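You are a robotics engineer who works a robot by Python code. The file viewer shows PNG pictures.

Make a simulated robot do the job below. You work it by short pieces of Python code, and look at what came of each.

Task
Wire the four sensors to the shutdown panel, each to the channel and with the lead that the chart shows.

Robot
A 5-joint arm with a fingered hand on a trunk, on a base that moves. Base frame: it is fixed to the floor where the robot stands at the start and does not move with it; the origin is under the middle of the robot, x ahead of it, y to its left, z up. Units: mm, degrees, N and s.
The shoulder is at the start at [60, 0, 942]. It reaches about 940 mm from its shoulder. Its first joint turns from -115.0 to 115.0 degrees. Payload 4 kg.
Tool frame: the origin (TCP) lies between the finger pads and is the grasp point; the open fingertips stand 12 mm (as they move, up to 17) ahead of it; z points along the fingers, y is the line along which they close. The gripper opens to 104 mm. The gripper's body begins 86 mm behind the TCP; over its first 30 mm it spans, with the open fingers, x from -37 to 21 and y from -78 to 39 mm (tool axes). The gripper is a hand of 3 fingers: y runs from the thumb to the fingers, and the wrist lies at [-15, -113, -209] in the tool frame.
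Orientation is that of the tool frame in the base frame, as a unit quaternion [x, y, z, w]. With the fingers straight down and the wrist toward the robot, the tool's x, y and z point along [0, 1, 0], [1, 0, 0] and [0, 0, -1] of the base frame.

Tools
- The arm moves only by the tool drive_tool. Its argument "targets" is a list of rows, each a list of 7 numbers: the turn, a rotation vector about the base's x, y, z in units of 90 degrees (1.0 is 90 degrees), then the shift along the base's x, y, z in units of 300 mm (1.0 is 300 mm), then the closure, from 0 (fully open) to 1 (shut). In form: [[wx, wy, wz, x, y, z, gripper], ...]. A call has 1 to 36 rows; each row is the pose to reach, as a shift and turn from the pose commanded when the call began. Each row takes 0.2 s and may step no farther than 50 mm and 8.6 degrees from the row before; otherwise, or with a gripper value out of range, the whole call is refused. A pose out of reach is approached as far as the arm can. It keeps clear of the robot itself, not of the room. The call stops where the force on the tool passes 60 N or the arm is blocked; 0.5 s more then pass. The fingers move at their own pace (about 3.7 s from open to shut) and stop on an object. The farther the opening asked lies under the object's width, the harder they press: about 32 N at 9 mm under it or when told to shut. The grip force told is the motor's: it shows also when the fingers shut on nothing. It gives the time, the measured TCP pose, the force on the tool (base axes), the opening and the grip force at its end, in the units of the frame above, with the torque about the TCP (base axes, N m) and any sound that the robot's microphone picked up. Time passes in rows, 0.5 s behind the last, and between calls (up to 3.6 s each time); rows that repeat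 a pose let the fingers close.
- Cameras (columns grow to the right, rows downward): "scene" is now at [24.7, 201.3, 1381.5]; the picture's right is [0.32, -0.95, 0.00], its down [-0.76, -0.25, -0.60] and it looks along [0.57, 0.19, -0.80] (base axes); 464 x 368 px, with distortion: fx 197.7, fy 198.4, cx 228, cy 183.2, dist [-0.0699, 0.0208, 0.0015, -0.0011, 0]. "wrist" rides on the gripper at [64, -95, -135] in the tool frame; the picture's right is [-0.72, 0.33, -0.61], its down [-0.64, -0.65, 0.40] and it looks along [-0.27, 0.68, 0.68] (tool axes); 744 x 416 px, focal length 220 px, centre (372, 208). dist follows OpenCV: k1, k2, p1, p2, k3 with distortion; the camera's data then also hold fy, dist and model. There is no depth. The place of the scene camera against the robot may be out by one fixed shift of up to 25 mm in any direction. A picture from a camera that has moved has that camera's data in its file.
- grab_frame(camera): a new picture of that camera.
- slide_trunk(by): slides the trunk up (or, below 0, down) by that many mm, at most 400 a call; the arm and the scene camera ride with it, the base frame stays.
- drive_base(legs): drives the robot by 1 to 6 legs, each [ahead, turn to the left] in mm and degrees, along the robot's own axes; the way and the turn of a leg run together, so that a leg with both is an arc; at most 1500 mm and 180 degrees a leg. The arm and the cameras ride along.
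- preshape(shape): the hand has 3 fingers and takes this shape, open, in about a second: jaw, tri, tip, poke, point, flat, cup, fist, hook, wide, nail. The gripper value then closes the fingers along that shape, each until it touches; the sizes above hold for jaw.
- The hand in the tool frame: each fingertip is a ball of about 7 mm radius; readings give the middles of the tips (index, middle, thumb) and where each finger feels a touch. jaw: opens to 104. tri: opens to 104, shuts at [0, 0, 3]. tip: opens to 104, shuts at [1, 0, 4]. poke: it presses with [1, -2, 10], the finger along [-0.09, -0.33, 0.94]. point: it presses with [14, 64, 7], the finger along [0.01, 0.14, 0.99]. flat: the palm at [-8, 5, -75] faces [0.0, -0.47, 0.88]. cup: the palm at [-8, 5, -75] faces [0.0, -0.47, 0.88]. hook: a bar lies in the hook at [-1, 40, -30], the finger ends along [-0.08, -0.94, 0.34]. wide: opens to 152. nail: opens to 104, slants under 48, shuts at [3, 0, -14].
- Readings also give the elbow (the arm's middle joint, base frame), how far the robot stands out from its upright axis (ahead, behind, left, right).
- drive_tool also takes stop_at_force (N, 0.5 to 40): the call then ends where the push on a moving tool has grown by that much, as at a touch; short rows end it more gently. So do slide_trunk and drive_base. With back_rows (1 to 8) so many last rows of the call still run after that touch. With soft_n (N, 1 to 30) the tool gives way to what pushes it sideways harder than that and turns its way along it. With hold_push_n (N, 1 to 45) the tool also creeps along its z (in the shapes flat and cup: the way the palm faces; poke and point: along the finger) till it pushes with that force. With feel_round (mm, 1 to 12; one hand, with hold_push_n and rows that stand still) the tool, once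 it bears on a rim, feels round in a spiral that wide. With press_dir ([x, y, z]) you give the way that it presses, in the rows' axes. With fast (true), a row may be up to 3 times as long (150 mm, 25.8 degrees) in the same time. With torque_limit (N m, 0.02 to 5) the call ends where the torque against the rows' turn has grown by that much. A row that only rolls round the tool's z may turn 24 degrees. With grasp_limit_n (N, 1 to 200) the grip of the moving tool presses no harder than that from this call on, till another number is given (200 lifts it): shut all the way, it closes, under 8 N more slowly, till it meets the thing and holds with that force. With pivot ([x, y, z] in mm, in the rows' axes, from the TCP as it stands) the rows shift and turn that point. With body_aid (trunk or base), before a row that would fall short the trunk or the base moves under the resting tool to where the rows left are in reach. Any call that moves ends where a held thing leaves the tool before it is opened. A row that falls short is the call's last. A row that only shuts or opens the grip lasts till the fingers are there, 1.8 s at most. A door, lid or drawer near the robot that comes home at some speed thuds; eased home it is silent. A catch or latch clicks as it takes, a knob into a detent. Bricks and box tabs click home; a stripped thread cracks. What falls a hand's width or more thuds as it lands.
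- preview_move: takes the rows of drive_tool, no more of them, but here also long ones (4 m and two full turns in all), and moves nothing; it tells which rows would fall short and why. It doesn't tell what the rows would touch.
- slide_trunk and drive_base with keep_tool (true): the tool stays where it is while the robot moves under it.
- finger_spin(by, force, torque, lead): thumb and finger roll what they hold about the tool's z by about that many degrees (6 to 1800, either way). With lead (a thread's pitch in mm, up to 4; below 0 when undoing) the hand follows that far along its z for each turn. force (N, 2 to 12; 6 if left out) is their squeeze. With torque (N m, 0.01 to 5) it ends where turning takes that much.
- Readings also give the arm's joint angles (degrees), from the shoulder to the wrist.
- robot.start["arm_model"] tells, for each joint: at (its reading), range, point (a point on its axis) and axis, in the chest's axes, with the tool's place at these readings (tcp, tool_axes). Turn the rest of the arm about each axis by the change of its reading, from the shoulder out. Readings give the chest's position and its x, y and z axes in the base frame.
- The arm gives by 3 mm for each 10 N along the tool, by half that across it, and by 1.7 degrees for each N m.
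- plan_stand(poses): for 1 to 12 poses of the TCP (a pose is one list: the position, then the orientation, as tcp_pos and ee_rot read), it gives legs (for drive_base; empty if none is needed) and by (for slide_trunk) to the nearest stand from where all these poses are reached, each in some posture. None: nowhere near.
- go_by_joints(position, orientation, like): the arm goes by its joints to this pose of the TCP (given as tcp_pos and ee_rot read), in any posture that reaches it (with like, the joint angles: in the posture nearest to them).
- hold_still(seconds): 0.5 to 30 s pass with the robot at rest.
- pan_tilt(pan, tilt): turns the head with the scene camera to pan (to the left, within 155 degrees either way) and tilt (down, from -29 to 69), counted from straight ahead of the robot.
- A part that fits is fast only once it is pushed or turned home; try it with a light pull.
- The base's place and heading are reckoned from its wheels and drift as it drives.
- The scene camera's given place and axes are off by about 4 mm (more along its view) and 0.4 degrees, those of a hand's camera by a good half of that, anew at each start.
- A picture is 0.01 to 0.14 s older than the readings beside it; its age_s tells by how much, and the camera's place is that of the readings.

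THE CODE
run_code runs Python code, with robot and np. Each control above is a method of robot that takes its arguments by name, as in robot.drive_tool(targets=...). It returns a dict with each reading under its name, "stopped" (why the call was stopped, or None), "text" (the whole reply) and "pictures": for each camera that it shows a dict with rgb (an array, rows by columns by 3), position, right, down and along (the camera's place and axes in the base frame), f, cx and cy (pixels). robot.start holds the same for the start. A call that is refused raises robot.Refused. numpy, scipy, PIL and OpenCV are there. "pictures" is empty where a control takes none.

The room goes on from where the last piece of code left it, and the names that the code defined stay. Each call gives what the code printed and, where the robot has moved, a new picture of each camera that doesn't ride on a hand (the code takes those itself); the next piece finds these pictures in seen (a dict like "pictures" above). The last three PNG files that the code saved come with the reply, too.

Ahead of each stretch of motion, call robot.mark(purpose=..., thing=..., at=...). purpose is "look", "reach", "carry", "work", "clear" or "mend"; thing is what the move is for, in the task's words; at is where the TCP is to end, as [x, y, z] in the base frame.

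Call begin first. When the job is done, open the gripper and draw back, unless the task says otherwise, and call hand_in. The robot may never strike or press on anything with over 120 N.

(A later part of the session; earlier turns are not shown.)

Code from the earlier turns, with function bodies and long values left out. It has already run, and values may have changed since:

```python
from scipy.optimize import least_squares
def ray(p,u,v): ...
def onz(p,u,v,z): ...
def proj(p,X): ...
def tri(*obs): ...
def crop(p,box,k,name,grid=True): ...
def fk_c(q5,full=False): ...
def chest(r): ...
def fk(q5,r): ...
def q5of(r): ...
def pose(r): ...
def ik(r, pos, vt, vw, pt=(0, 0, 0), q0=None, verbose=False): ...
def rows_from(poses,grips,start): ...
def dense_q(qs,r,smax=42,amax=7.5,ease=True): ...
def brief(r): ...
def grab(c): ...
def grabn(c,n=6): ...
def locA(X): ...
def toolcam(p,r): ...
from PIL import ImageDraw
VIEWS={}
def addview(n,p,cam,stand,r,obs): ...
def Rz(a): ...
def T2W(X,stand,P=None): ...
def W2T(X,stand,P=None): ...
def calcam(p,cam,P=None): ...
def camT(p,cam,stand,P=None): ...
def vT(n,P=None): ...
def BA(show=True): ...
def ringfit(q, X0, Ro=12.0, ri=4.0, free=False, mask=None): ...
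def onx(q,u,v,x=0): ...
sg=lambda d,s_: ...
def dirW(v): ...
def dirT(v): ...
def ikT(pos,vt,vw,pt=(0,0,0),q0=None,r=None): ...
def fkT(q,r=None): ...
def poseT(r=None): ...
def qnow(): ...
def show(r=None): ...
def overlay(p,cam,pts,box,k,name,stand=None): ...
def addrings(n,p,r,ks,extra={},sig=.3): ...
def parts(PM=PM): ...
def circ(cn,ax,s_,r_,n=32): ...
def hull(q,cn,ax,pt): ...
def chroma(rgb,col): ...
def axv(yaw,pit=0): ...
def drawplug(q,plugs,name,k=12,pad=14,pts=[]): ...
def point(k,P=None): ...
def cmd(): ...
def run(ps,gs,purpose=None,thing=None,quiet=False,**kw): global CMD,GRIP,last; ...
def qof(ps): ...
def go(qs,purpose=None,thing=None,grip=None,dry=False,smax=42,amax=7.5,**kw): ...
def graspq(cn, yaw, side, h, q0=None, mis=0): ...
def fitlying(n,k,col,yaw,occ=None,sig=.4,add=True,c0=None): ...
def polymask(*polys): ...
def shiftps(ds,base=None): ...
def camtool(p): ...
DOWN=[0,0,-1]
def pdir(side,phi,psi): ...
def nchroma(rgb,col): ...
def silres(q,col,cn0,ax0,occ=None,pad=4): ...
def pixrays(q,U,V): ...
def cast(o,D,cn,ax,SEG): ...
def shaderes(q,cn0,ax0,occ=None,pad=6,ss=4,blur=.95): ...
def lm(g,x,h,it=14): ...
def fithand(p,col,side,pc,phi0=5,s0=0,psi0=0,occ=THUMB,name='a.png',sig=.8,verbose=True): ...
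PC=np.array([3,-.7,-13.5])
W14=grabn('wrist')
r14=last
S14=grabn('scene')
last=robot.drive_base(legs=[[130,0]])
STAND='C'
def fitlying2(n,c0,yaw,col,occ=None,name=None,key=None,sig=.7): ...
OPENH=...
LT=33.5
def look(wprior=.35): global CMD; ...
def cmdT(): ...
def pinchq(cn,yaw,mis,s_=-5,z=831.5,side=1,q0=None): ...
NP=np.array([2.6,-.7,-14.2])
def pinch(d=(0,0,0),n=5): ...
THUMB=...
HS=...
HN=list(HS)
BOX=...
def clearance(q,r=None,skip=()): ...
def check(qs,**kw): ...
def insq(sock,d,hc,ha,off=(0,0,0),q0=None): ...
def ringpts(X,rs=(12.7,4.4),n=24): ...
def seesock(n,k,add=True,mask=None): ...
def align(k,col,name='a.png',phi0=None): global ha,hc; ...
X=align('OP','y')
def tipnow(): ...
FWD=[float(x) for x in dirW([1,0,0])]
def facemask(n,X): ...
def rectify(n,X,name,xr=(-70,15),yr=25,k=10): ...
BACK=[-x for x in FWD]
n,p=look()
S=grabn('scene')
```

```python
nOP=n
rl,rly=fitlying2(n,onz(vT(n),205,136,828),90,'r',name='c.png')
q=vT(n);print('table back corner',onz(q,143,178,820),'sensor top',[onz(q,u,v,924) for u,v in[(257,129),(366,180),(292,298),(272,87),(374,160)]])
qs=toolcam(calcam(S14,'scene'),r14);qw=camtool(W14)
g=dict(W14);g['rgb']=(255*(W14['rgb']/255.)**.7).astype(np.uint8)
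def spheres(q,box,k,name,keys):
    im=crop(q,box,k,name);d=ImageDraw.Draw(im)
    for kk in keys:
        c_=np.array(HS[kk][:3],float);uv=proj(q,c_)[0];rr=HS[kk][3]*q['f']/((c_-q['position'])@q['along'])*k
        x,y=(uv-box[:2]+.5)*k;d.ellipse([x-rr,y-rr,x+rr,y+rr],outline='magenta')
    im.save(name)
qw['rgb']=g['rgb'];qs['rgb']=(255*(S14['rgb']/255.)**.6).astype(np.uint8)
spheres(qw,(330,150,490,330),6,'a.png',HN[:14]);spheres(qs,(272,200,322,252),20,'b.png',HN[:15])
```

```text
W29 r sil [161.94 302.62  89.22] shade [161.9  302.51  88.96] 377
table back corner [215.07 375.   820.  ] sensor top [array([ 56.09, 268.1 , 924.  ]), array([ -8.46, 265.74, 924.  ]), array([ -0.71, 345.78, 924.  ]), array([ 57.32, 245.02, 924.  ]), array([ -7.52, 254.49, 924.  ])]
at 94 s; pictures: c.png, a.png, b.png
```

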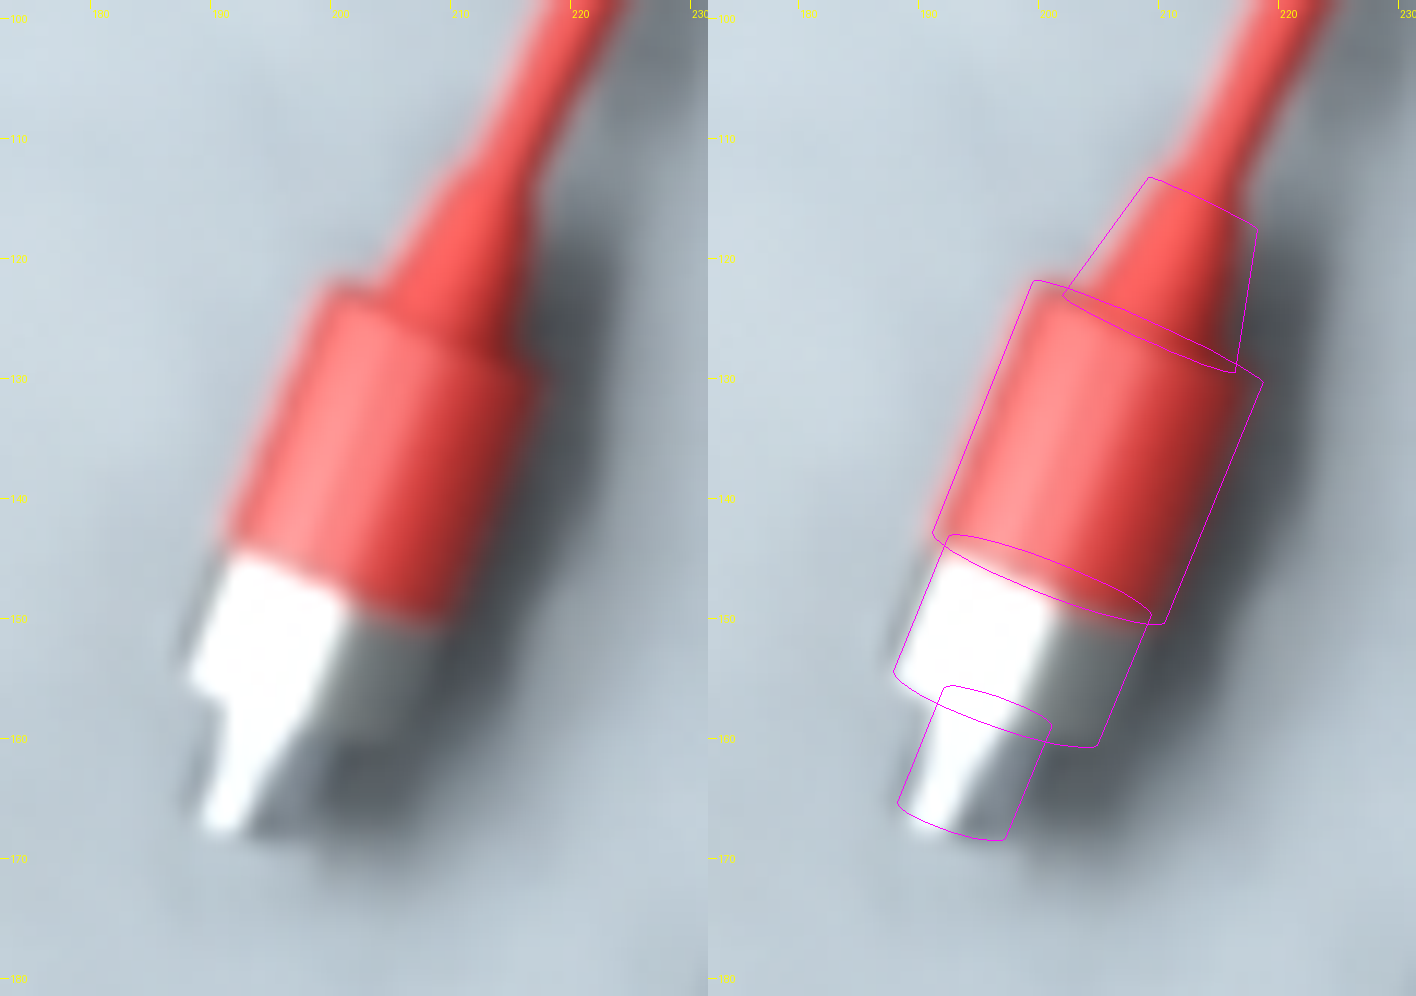

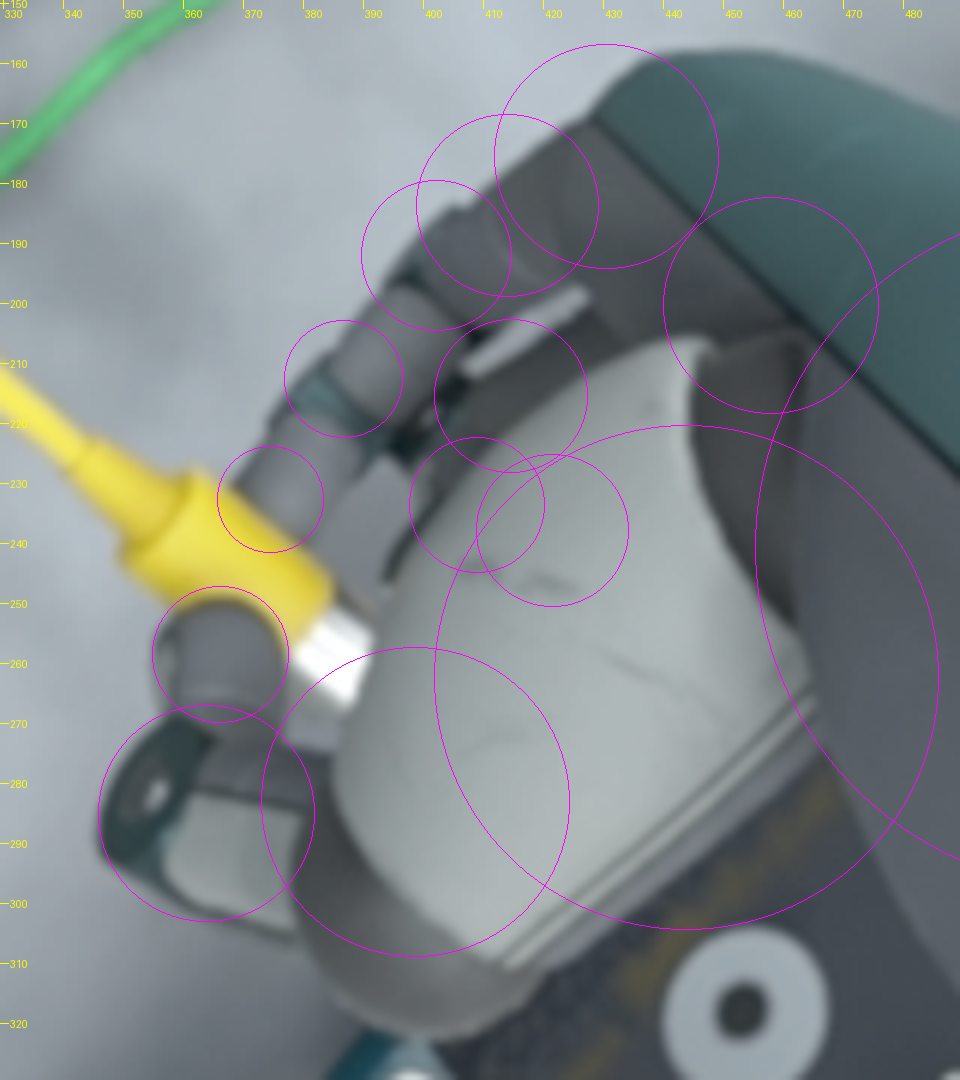

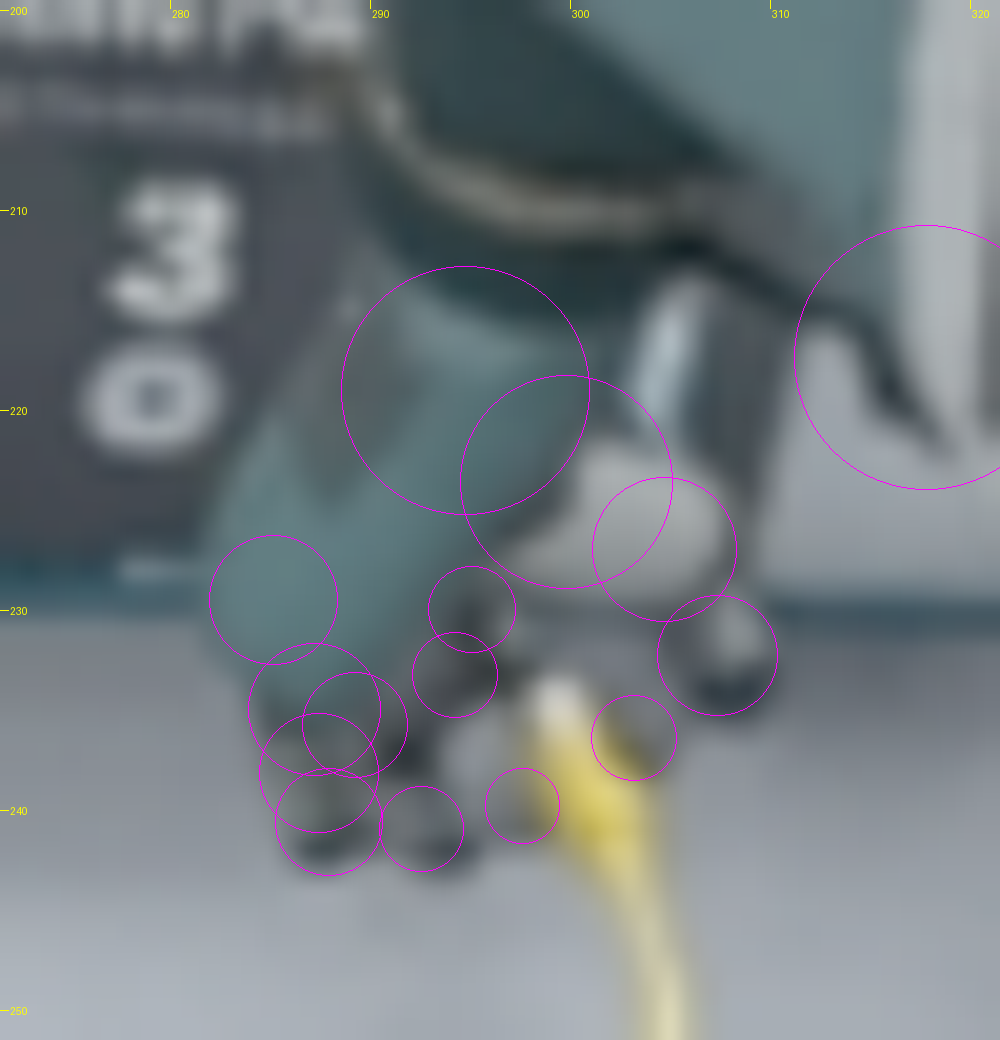

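```python
BOX.update(table=(-362,215,-372,372,780,820),sOP=(0,60,263,347,820,922),sNF=(0,60,163,247,820,922),sGT=(0,60,-247,-163,820,922),sVIB=(0,60,-348,-264,820,922),cyl=(13,45,289,321,920,975))
gl=point('p_gl2')
p0,M0=cmd();qu=qof((p0-32*M0[:,2]+dirW([-5,0,8]),M0))
qh=pinchq(gl+[-8,-3,0],90.5,4,z=897,q0=[-33,10,120,5,35]);print(qh)
qm=(qu+qh)/2;pm,Mm_=fkT(qm);qm=ikT(pm+[0,0,12],[0,1,0],Mm_[:,1],q0=qm)
check([qu,qm,qh])
```

```text
[-33.8    6.95 123.89   6.52  34.98]
[-33.  25.  95.  40. 136.] [-37. 296. 896.] [(29.4, 'sOP', 'itip'), (31.7, 'sNF', 'ipip')]
[-33.  19. 100.  40. 132.] [-59. 280. 911.] [(50.9, 'sNF', 'ipip'), (51.4, 'sOP', 'itip')]
[-33.  18. 102.  38. 124.] [-68. 280. 914.] [(53.4, 'sNF', 'ipip'), (56.3, 'sOP', 'idip')]
[-33.  17. 104.  36. 117.] [-73. 282. 916.] [(52.0, 'sNF', 'ipip'), (56.9, 'sOP', 'idip')]
[-33.  16. 105.  33. 110.] [-76. 285. 918.] [(49.7, 'sNF', 'ipip'), (53.7, 'sOP', 'ipip')]
[-33.  15. 106.  31. 103.] [-79. 288. 919.] [(47.4, 'sNF', 'ipip'), (50.2, 'sOP', 'ipip')]
[-33.  15. 107.  29.  96.] [-83. 289. 920.] [(46.0, 'sNF', 'ipip'), (47.6, 'sOP', 'ipip')]
[-33.  14. 109.  26.  88.] [-87. 290. 919.] [(46.5, 'sNF', 'ipip'), (47.0, 'sOP', 'ipip')]
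[-33.  13. 111.  24.  81.] [-94. 289. 918.] [(49.5, 'sOP', 'ipip'), (49.6, 'sNF', 'ipip')]
[-33.  12. 113.  22.  74.] [-101.  287.  916.] [(53.1, 'sOP', 'ipip'), (53.7, 'sNF', 'ipip')]
[-34.  11. 115.  19.  67.] [-108.  285.  914.] [(57.4, 'sOP', 'ipip'), (58.5, 'sNF', 'ipip')]
[-34.  10. 117.  16.  60.] [-115.  282.  911.] [(62.5, 'sOP', 'ipip'), (63.9, 'sNF', 'ipip')]
[-34.   9. 119.  13.  52.] [-121.  278.  907.] [(68.2, 'sOP', 'ipip'), (69.8, 'sNF', 'ipip')]
[-34.   8. 121.  11.  45.] [-128.  274.  903.] [(74.4, 'table', 'itip'), (74.6, 'sOP', 'ipip')]
[-34.   7. 123.   8.  38.] [-134.  269.  898.] [(70.7, 'table', 'itip'), (81.6, 'sOP', 'ipip')]
[-34.   7. 124.   7.  35.] [-137.  268.  897.] [(69.0, 'table', 'itip'), (84.5, 'sOP', 'ipip')]
at 94 s; pictures: none, as the robot has not moved
```

```python
run(shiftps([[.7,0,0]]),0.76,'clear','yellow plug in the oil pressure sensor')
go([qu,qm,qh],'reach','green lead, left plug')
n,p=look();S=grabn('scene');nH=n
gl,gly=fitlying2(n,gl,90,'g',OPENH)
crop(p,(0,0,744,416),2,'a.png');crop(p,(270,90,470,340),5,'b.png');crop(S,(160,210,280,310),10,'c.png')
```

```text
1 rows; err [-0.56  0.33 -0.55] [-0.13 -0.07 -0.16]
tcpT [-26.71 318.37 871.  ] F_T [0.56 0.23 0.2 ] {'stopped': None, 'time': 96.4, 'wrist_torque': [0.0, -0.01, -0.02], 'grip_width': 26.4, 'grip_force': 0.0, 'fingertips': [[1.5, 19.6, -13.9], [-7.9, -3.2, -47.9], [2.6, -19.5, -14.6]], 'joint angles': [-34.0, 27.7, 0.0, 92.4, 0.0, 39.0, 136.2]}
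16 rows; err [-0.34 -2.35  1.67] [-0.04 -0.21 -0.12]
tcpT [-136.65  267.69  884.8 ] F_T [-0.2  -0.04  0.1 ] {'stopped': None, 'time': 99.9, 'wrist_torque': [0.0, -0.02, 0.04], 'grip_width': 25.9, 'grip_force': 0.0, 'fingertips': [[1.5, 19.6, -13.9], [-7.8, -4.0, -47.5], [2.6, -19.5, -14.6]], 'joint angles': [-33.7, 6.7, 0.0, 123.9, 0.0, 6.6, 34.9]}
W30 g sil [-129.31  275.19   89.95] shade [-129.65  275.41   90.45] 135
at 100 s; pictures: scene, a.png, b.png, c.png
```

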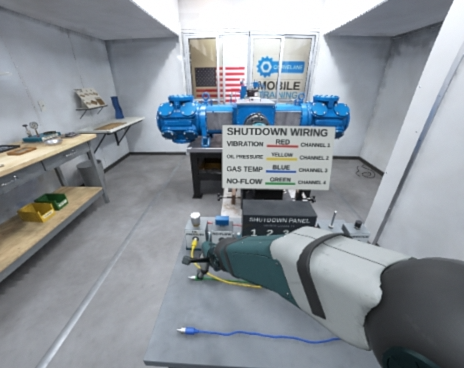

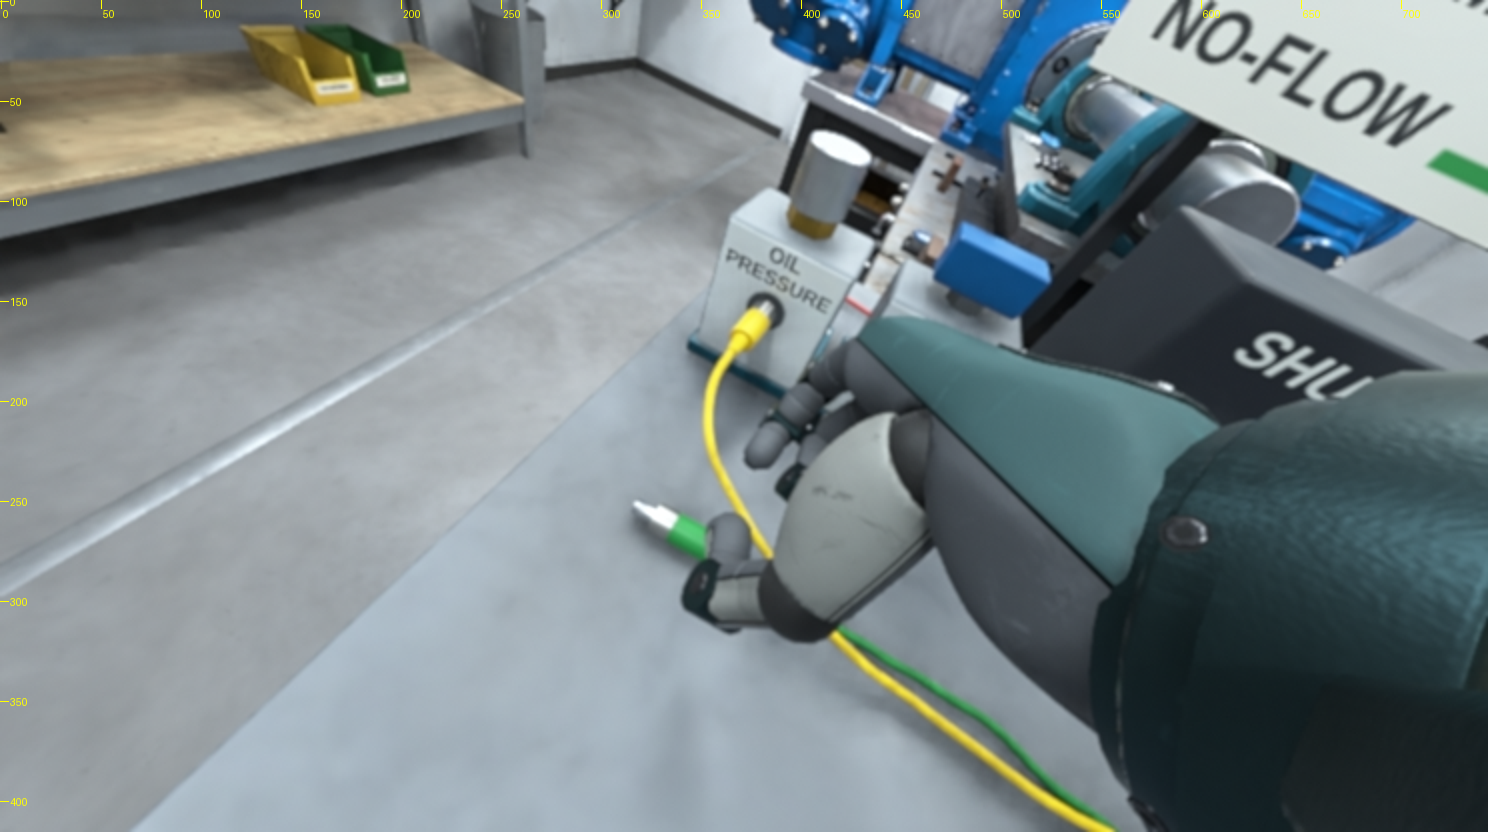

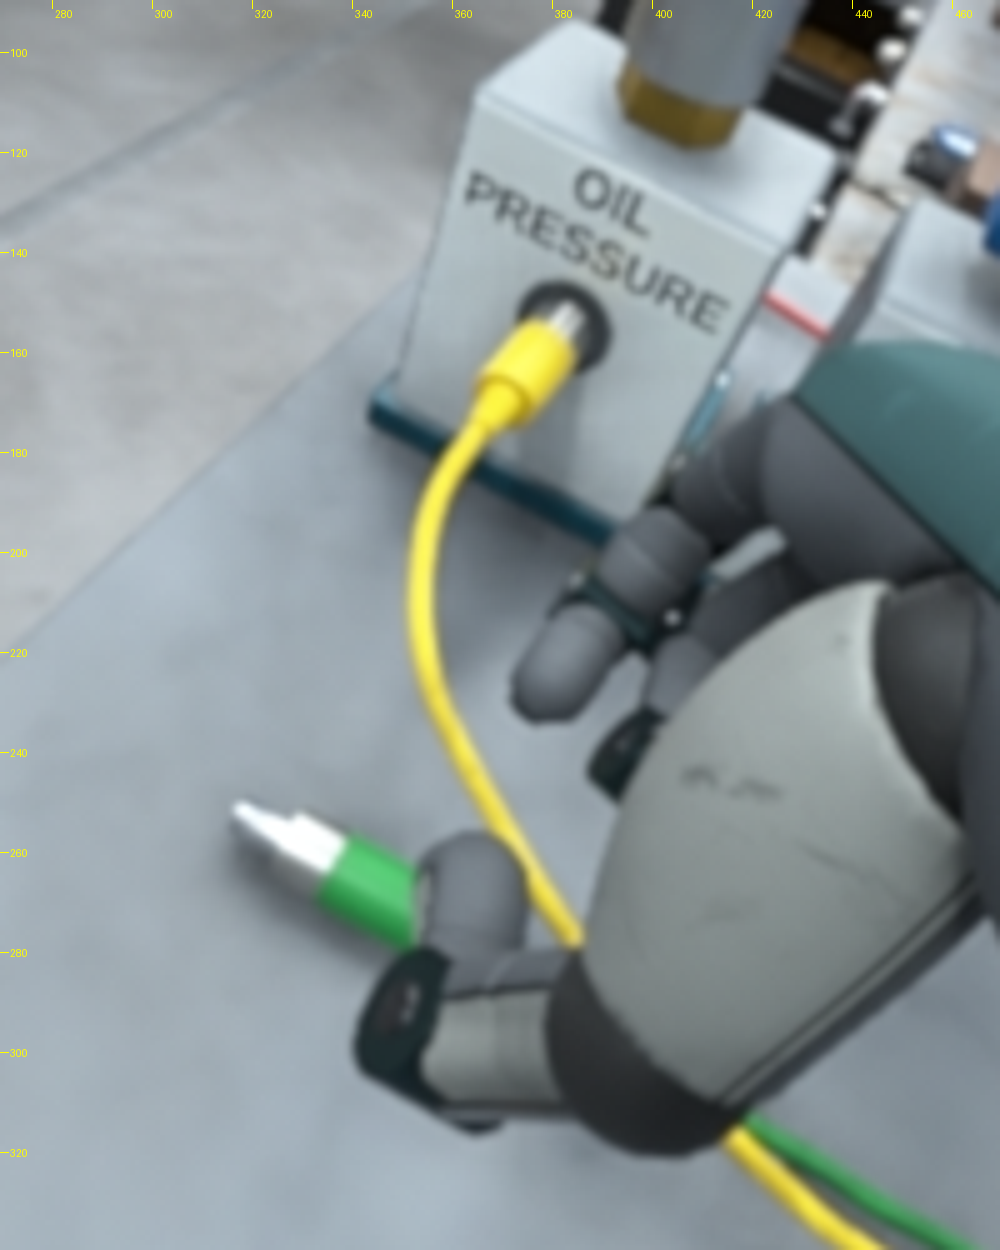

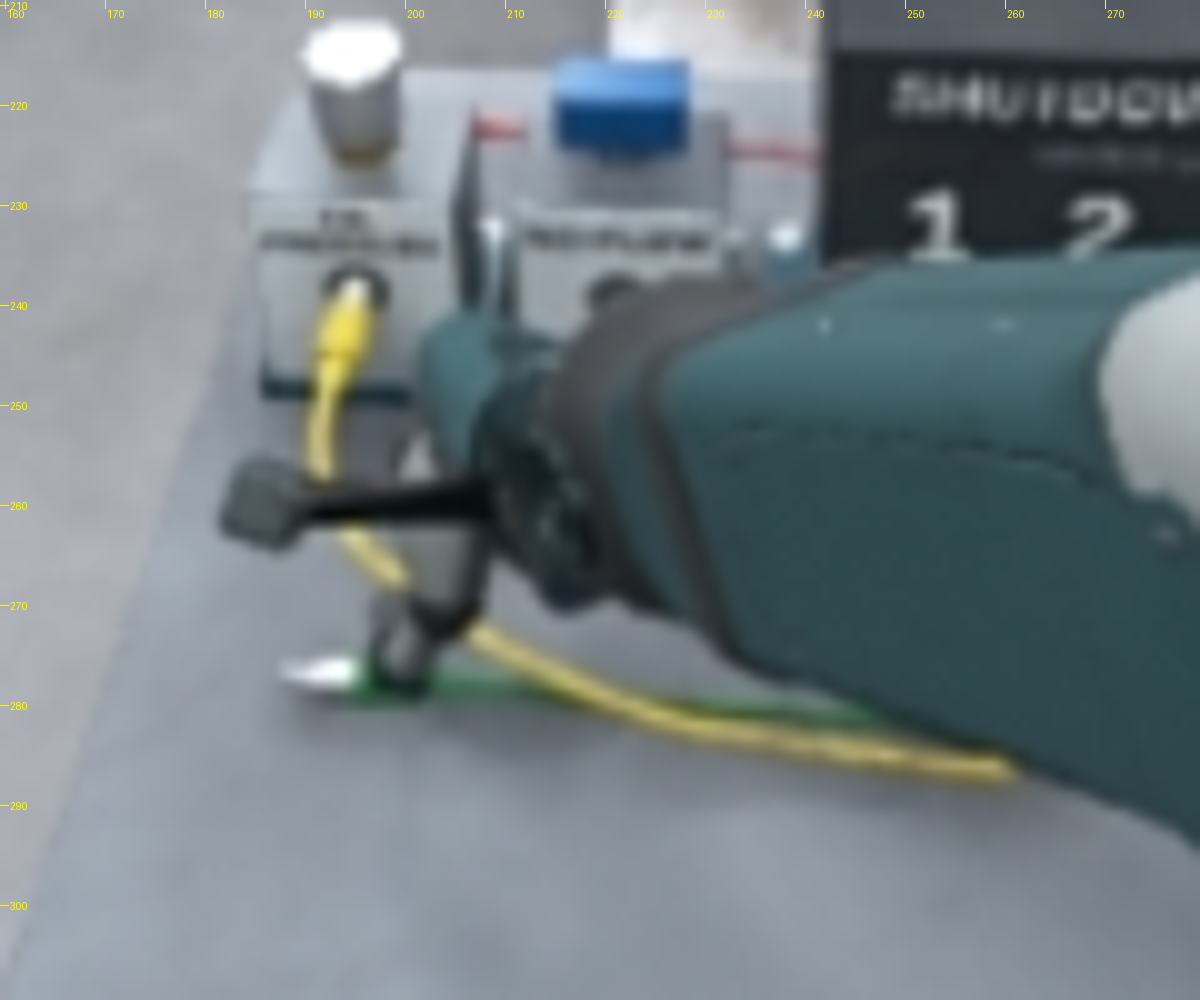

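```python
def tricurve(qa,pa,qb,pb):
    pb=np.array(pb,float);t=np.linspace(0,len(pb)-1,400);cb=np.stack([np.interp(t,range(len(pb)),pb[:,i]) for i in(0,1)],1);out=[]
    for uv in pa:
        zs=np.arange(821,900,.5);Xs=np.array([onz(qa,*uv,z) for z in zs]);d=np.linalg.norm(proj(qb,Xs)[:,None]-cb[None],axis=2).min(1);i=d.argmin();ok=zs[d<d[i]+.5]
        out.append(Xs[i]);print(uv,Xs[i],round(d[i],2),ok.min(),ok.max())
    return np.array(out)
cy=tricurve(vT(n),[(367,175),(357,190),(353.5,210),(356,228),(363,243),(371,257),(378,268),(385,278),(418,319),(445,339)],camT(S,'scene',STAND),[(193,246),(191.5,253),(191.5,257),(194,263),(199,268),(207,272.5),(215,277),(223,280.5),(235,283.3),(250,285.3)])
```

```text
(367, 175) [-48.33 305.01 881.  ] 0.02 843.0 899.5
(357, 190) [-71.73 304.62 876.5 ] 0.01 850.0 899.5
(353.5, 210) [-93.15 296.32 871.  ] 0.05 847.5 895.0
(356, 228) [-103.07  285.62  860.5 ] 0.01 821.0 899.5
(363, 243) [-128.56  271.62  881.5 ] 0.01 821.0 899.5
(371, 257) [-136.21  260.35  881.  ] 0.0 821.0 899.5
(378, 268) [-151.76  253.21  898.  ] 0.06 825.5 899.5
(385, 278) [-156.67  246.19  899.5 ] 0.07 827.5 899.5
(418, 319) [-148.23  199.42  851.5 ] 0.02 826.5 879.5
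(445, 339) [-138.14  157.52  821.  ] 0.01 821.0 833.5
at 100 s; pictures: none, as the robot has not moved
```

```python
qs_=[pinchq(gl+[dx,0,0],90.3,6,z=z,s_=-4.5) for dx,z in((-21,868),(-20,850),(-10,841),(-3,833),(0,831.5))]
go(qs_,'reach','green lead, left plug',grip=0.68,smax=14)
n,p=look();gl2,gly2=fitlying2(n,gl,90,'g',OPENH);P,M=cmdT();print('pinch',P+M@NP,'plug',gl2)
crop(p,(280,110,480,360),5,'b.png')
```

```text
7 rows; err [-2.37 -0.11 -1.01] [-0.04  0.07  0.14]
tcpT [-131.59  273.52  816.3 ] F_T [-0.81  0.43  1.5 ] {'stopped': None, 'time': 101.7, 'wrist_torque': [-0.06, 0.05, 0.02], 'grip_width': 33.3, 'grip_force': 0.0, 'fingertips': [[1.1, 24.0, -12.5], [-7.8, -4.0, -47.5], [2.1, -23.9, -14.6]], 'joint angles': [-33.9, 16.1, 0.0, 124.8, 0.0, -2.5, 32.6]}
W31 g sil [-131.05  275.06   93.26] shade [-131.53  275.24   91.81] 323
pinch [-130.75  270.87  830.83] plug [-131.53  275.24  827.87]
at 102 s; pictures: scene, b.png
```

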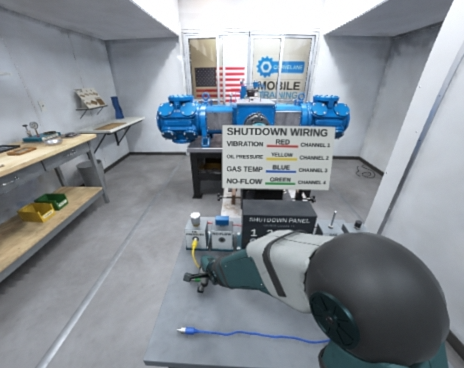

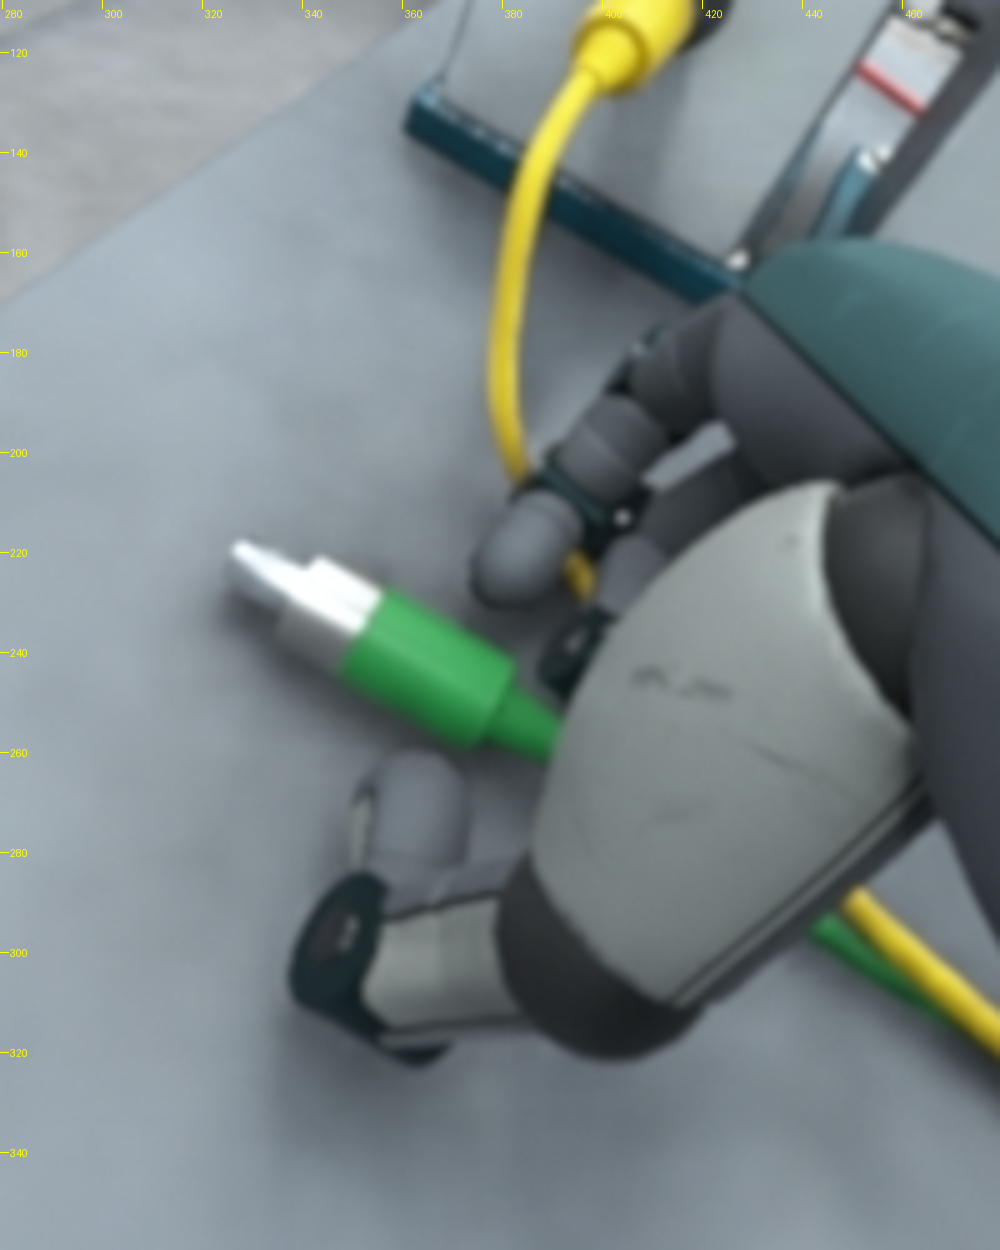

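```python
run(shiftps([[-.5,0,-.5]]*7),[.79]*5+[1.0]*2,hold_push_n=4,press_dir=DOWN,grasp_limit_n=5)
n,p=look();hc,ha=fithand(p,'g',1,PC,phi0=21,s0=-4,occ=THUMB,name='a.png');P,M=cmdT();print('pinch',P+M@NP)
crop(p,(280,110,480,360),4,'b.png')
```

```text
7 rows; err [ 0.97  0.61 -2.14] [-0.08 -0.26  0.01]
tcpT [-129.9   274.21  814.  ] F_T [1.62 0.56 4.6 ] {'stopped': None, 'time': 105.0, 'mean force': [0.15, -1.14, 3.07], 'wrist_torque': [-0.06, 0.01, 0.06], 'grip_width': 12.1, 'grip_force': 5.2, 'fingertips': [[2.9, 13.4, -13.3], [-8.8, -4.5, -52.8], [3.1, -14.1, -16.0]], 'touch': [[3.9, 7.2, -13.8], None, [1.8, -7.0, -16.1]], 'joint angles': [-33.9, 16.3, 0.0, 124.9, 0.0, -3.0, 32.6]}
in hand: centre [  7.46  -0.46 -12.21] phi,psi [20.97  4.09] sd [0.12 0.24 0.29 0.65 0.51] pinch at s -4.6 tip [39.13  1.97 -0.08] cost 361
pinch [-130.71  270.98  827.92]
at 105 s; pictures: scene, a.png, b.png
```

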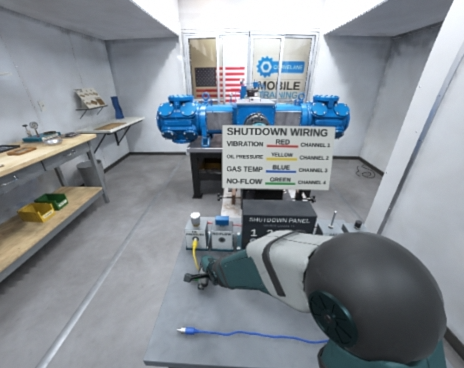

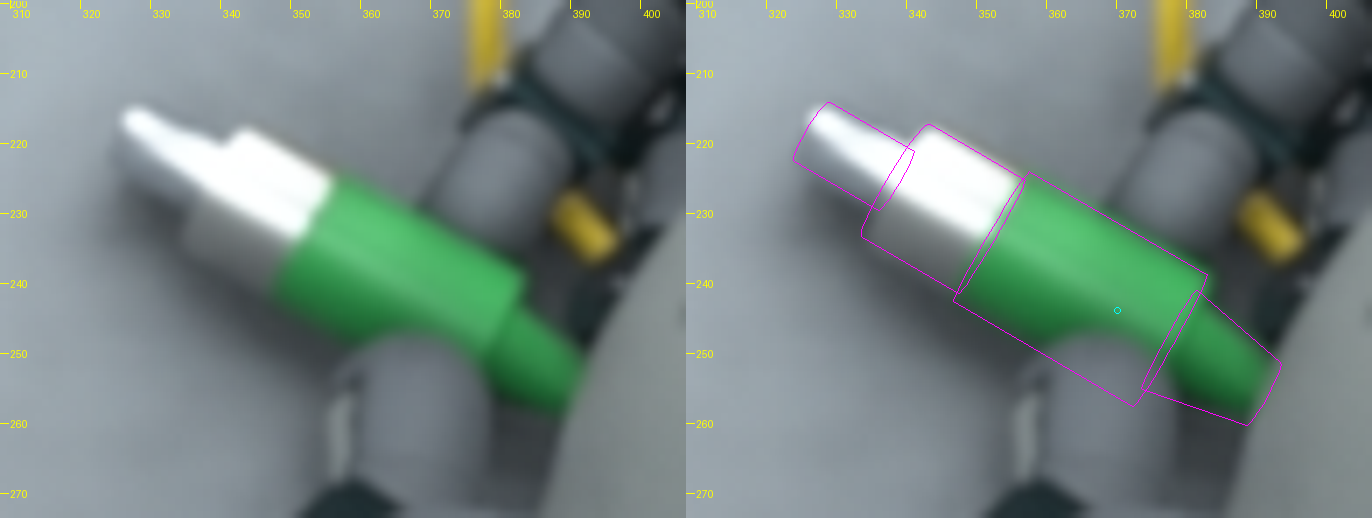

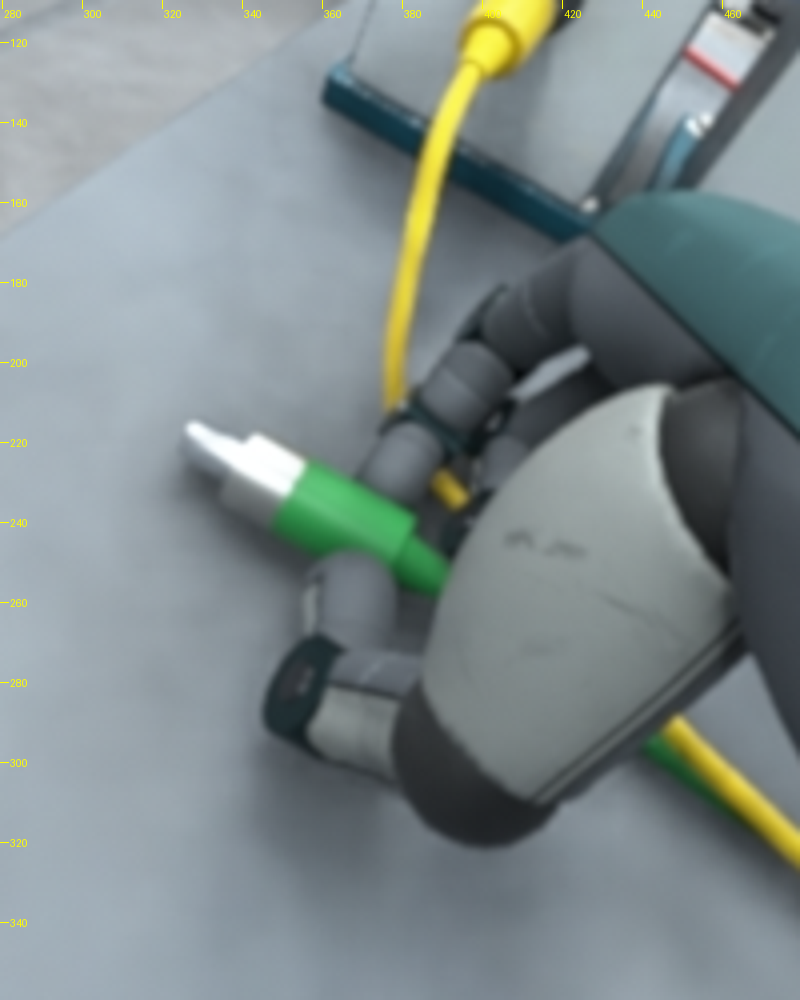

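```python
def liftgo(qs,thing,lift=(1,6,14,24),dry=False,**kw):
    ps=shiftps([[0,0,h] for h in lift]);q0_=qof(ps[-1]);qq=dense_q([q0_]+list(qs),last,**kw)
    cl=[clearance(x,skip=('table',))[0] for x in qq];print('min clearance',min(cl),'table',min(c_ for x in qq for c_ in clearance(x,skip=[k for k in BOX if k!='table'])))
    ps+= [fk(x,last) for x in qq]
    if dry or min(cl)[0]<8 or len(ps)>36:
        print(len(ps),robot.preview_move(targets=rows_from(ps,[1.]*len(ps),cmd())[:36])['text']);return False
    run(ps,1.0,'carry',thing,grasp_limit_n=20);return True
q1=insq('NF',22,hc,ha,off=[-1,1.5,0]);q0_=qof(cmd())
qa=qof(shiftps([[0,0,55]])[0]);qb=(qa+q1)/2;pm,Mm_=fkT(qb);qb=ikT([-108,245,897],ha,Mm_@ha,pt=PC,q0=qb)
if liftgo([qa,qb,q1],'green lead to the no-flow sensor'):
    X=align('NF','g');n=list(VIEWS)[-1];crop(VIEWS[n]['p'],(0,0,744,416),2,'b.png')
    S=grabn('scene');crop(S,(140,190,464,368),4,'c.png')
```

```text
min clearance (np.float64(52.9), 'sNF', 'idip') table (np.float64(35.6), 'table', 'idip')
20 rows; err [-0.86  4.07 -2.7 ] [0.13 0.21 0.  ]
tcpT [-60.01 220.45 867.8 ] F_T [-0.21 -0.46 -0.4 ] {'stopped': None, 'time': 109.4, 'wrist_torque': [0.0, -0.01, 0.01], 'grip_width': 9.7, 'grip_force': 20.2, 'fingertips': [[3.1, 11.9, -13.9], [-8.7, -2.6, -57.4], [3.2, -11.6, -15.9]], 'touch': [[4.8, 8.0, -13.9], None, [3.1, -7.4, -14.8]], 'joint angles': [-26.4, 16.6, 0.0, 109.6, 0.0, 32.8, 125.5]}
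in hand: centre [  7.51   0.34 -12.06] phi,psi [18.51  0.06] sd [0.09 0.2  0.27 0.52 0.39] pinch at s -4.7 tip [39.75  0.38 -1.27] cost 710
socket NF seen at [ -1.44 207.61 880.62] model [ -0.1  205.06 880.6 ] rms 4.5
tip [-24.04 209.61 880.59] tip-socket [-22.6    2.    -0.03] axis deg [57.12  0.97  4.42]
at 109 s; pictures: scene, a.png, b.png, c.png
```

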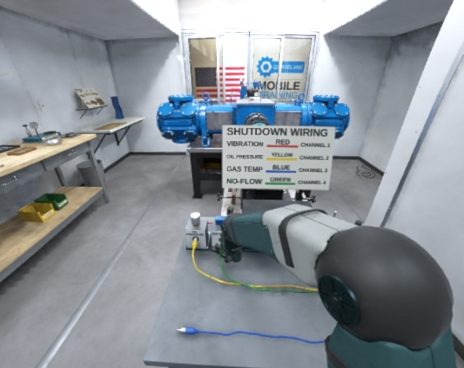

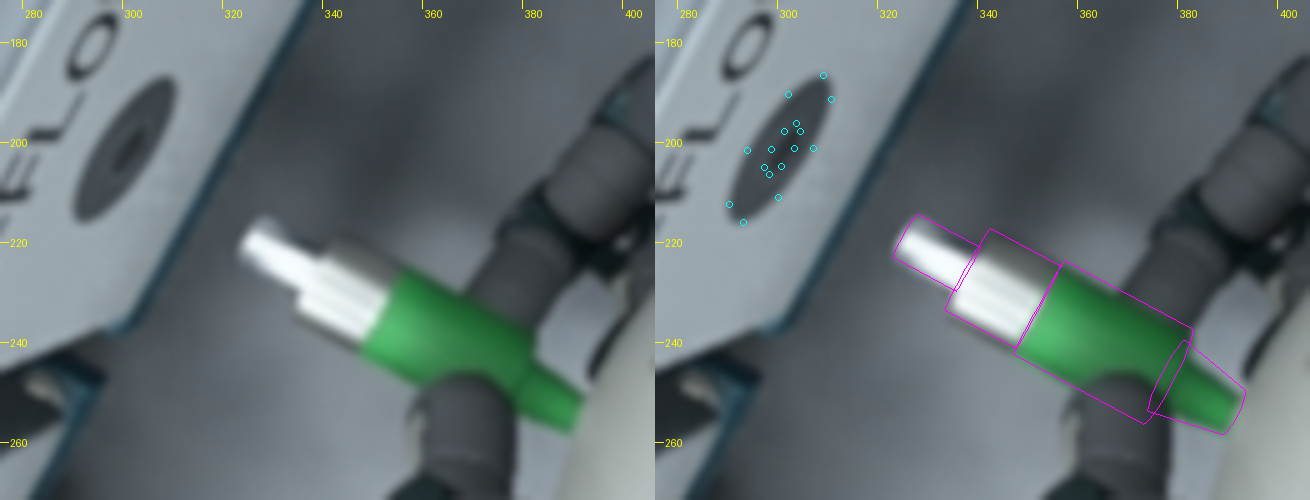

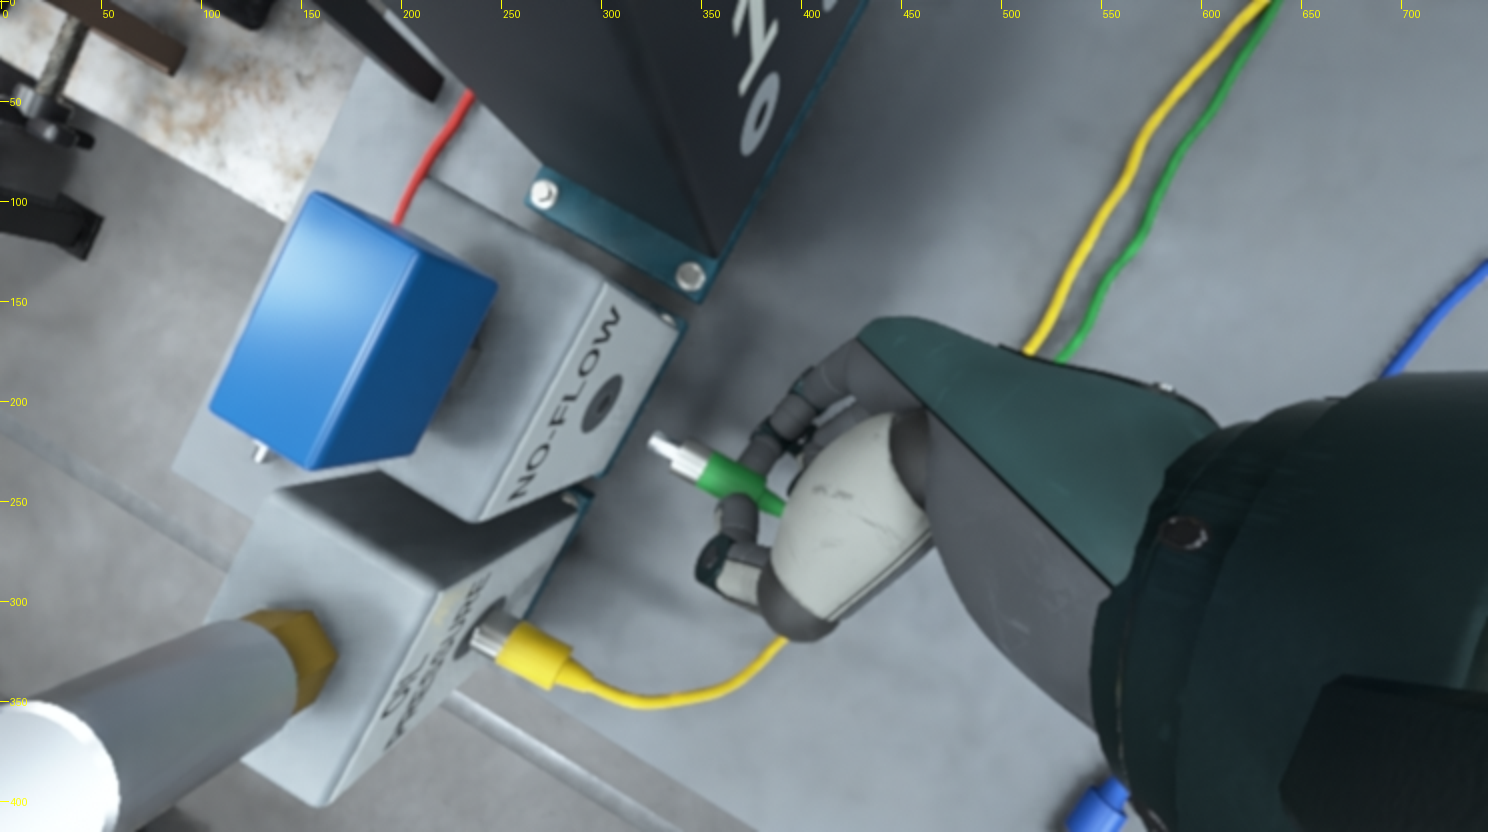

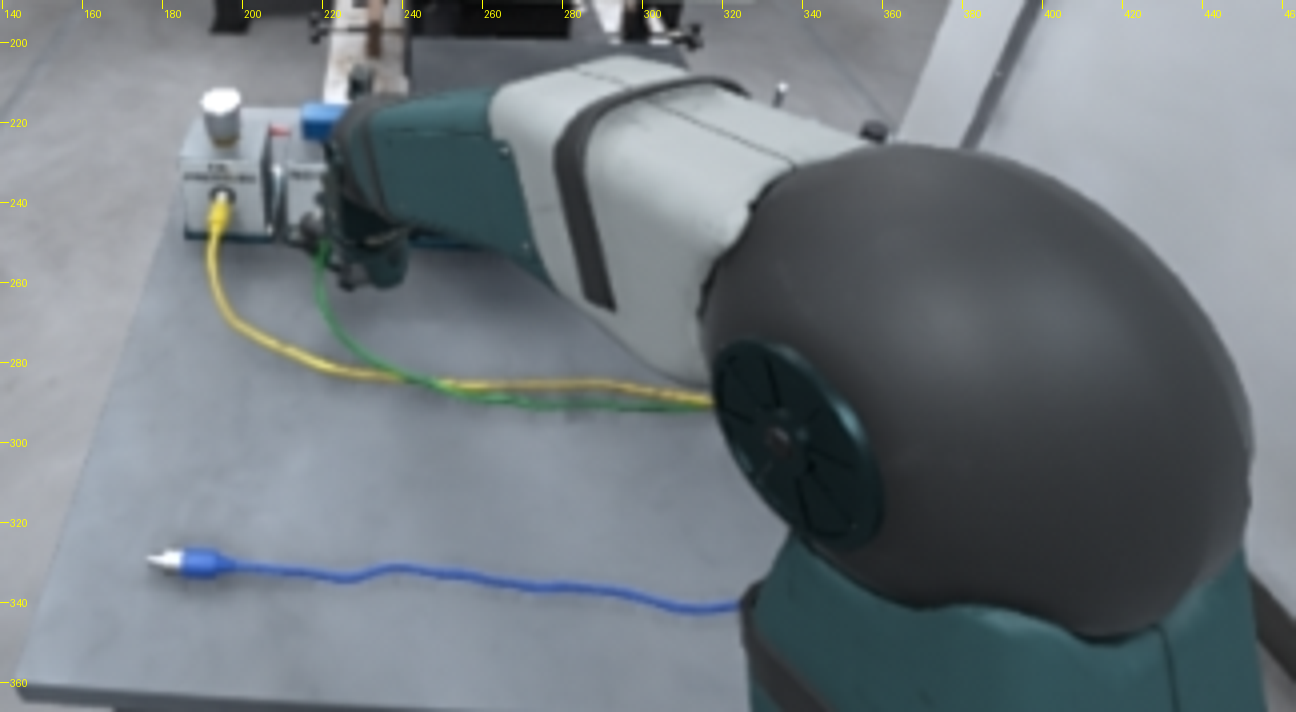

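```python
def blend(hc_,ha_,phi,w=.5):
    # slide the fit along the camera's blind direction toward a known lean phi
    side=np.sign(ha_[0]);cam=camtool(W14)['position'];tip=hc_+LT*ha_;pv=hc_+ha_*((PC-hc_)@ha_);d=(tip-cam)/np.linalg.norm(tip-cam)
    ph=lambda a:np.degrees(np.arctan2(a[2],abs(a[0])));tg=ph(ha_)*(1-w)+phi*w
    t=least_squares(lambda t:ph(tip+t[0]*d-pv)-tg,[0.]).x[0];a=tip+t*d-pv;a/=np.linalg.norm(a)
    print('blend phi,psi',round(ph(a),1),round(np.degrees(np.arcsin(a[1])),1),'tip moved',round(t,1))
    return tip+t*d-LT*a,a
hc,ha=blend(hc,ha,21)
q1=ikT(X+[-3,0,0],ha,[1,0,0],pt=hc+LT*ha,q0=q5of(last))
go([q1],smax=12)
X=align('NF','g');hc,ha=blend(hc,ha,19.8,.7);P,M=cmdT();print('tip-sock',P+M@(hc+LT*ha)-X)
rectify(list(VIEWS)[-1],X,'b.png')
```

```text
blend phi,psi 19.8 0.9 tip moved 1.0
2 rows; err [-1.85 -1.39 -0.06] [ 0.06 -0.39  0.01]
tcpT [-42.92 216.35 871.2 ] F_T [ 0.3   0.48 -0.7 ] {'stopped': None, 'time': 110.3, 'wrist_torque': [0.0, 0.03, 0.02], 'grip_width': 9.7, 'grip_force': 20.0, 'fingertips': [[3.1, 11.9, -13.9], [-8.7, -2.6, -57.4], [3.2, -11.6, -15.9]], 'touch': [[4.8, 8.2, -14.2], None, [3.4, -7.6, -15.3]], 'joint angles': [-25.5, 19.7, 0.0, 103.6, 0.0, 38.5, 125.9]}
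in hand: centre [  6.74   0.56 -12.12] phi,psi [25.21  3.52] sd [0.1  0.21 0.28 0.57 0.43] pinch at s -4.0 tip [37.45  2.65  2.34] cost 1122
socket NF seen at [ -1.35 206.2  880.6 ] model [ -0.1  205.06 880.6 ] rms 7.0
tip [ -6.58 207.49 877.15] tip-socket [-5.23  1.29 -3.45] axis deg [57.01  2.07 -5.38]
blend phi,psi 21.4 0.9 tip moved -3.1
tip-sock [-5.65  0.7  -0.48]
at 110 s; pictures: scene, a.png, b.png
```

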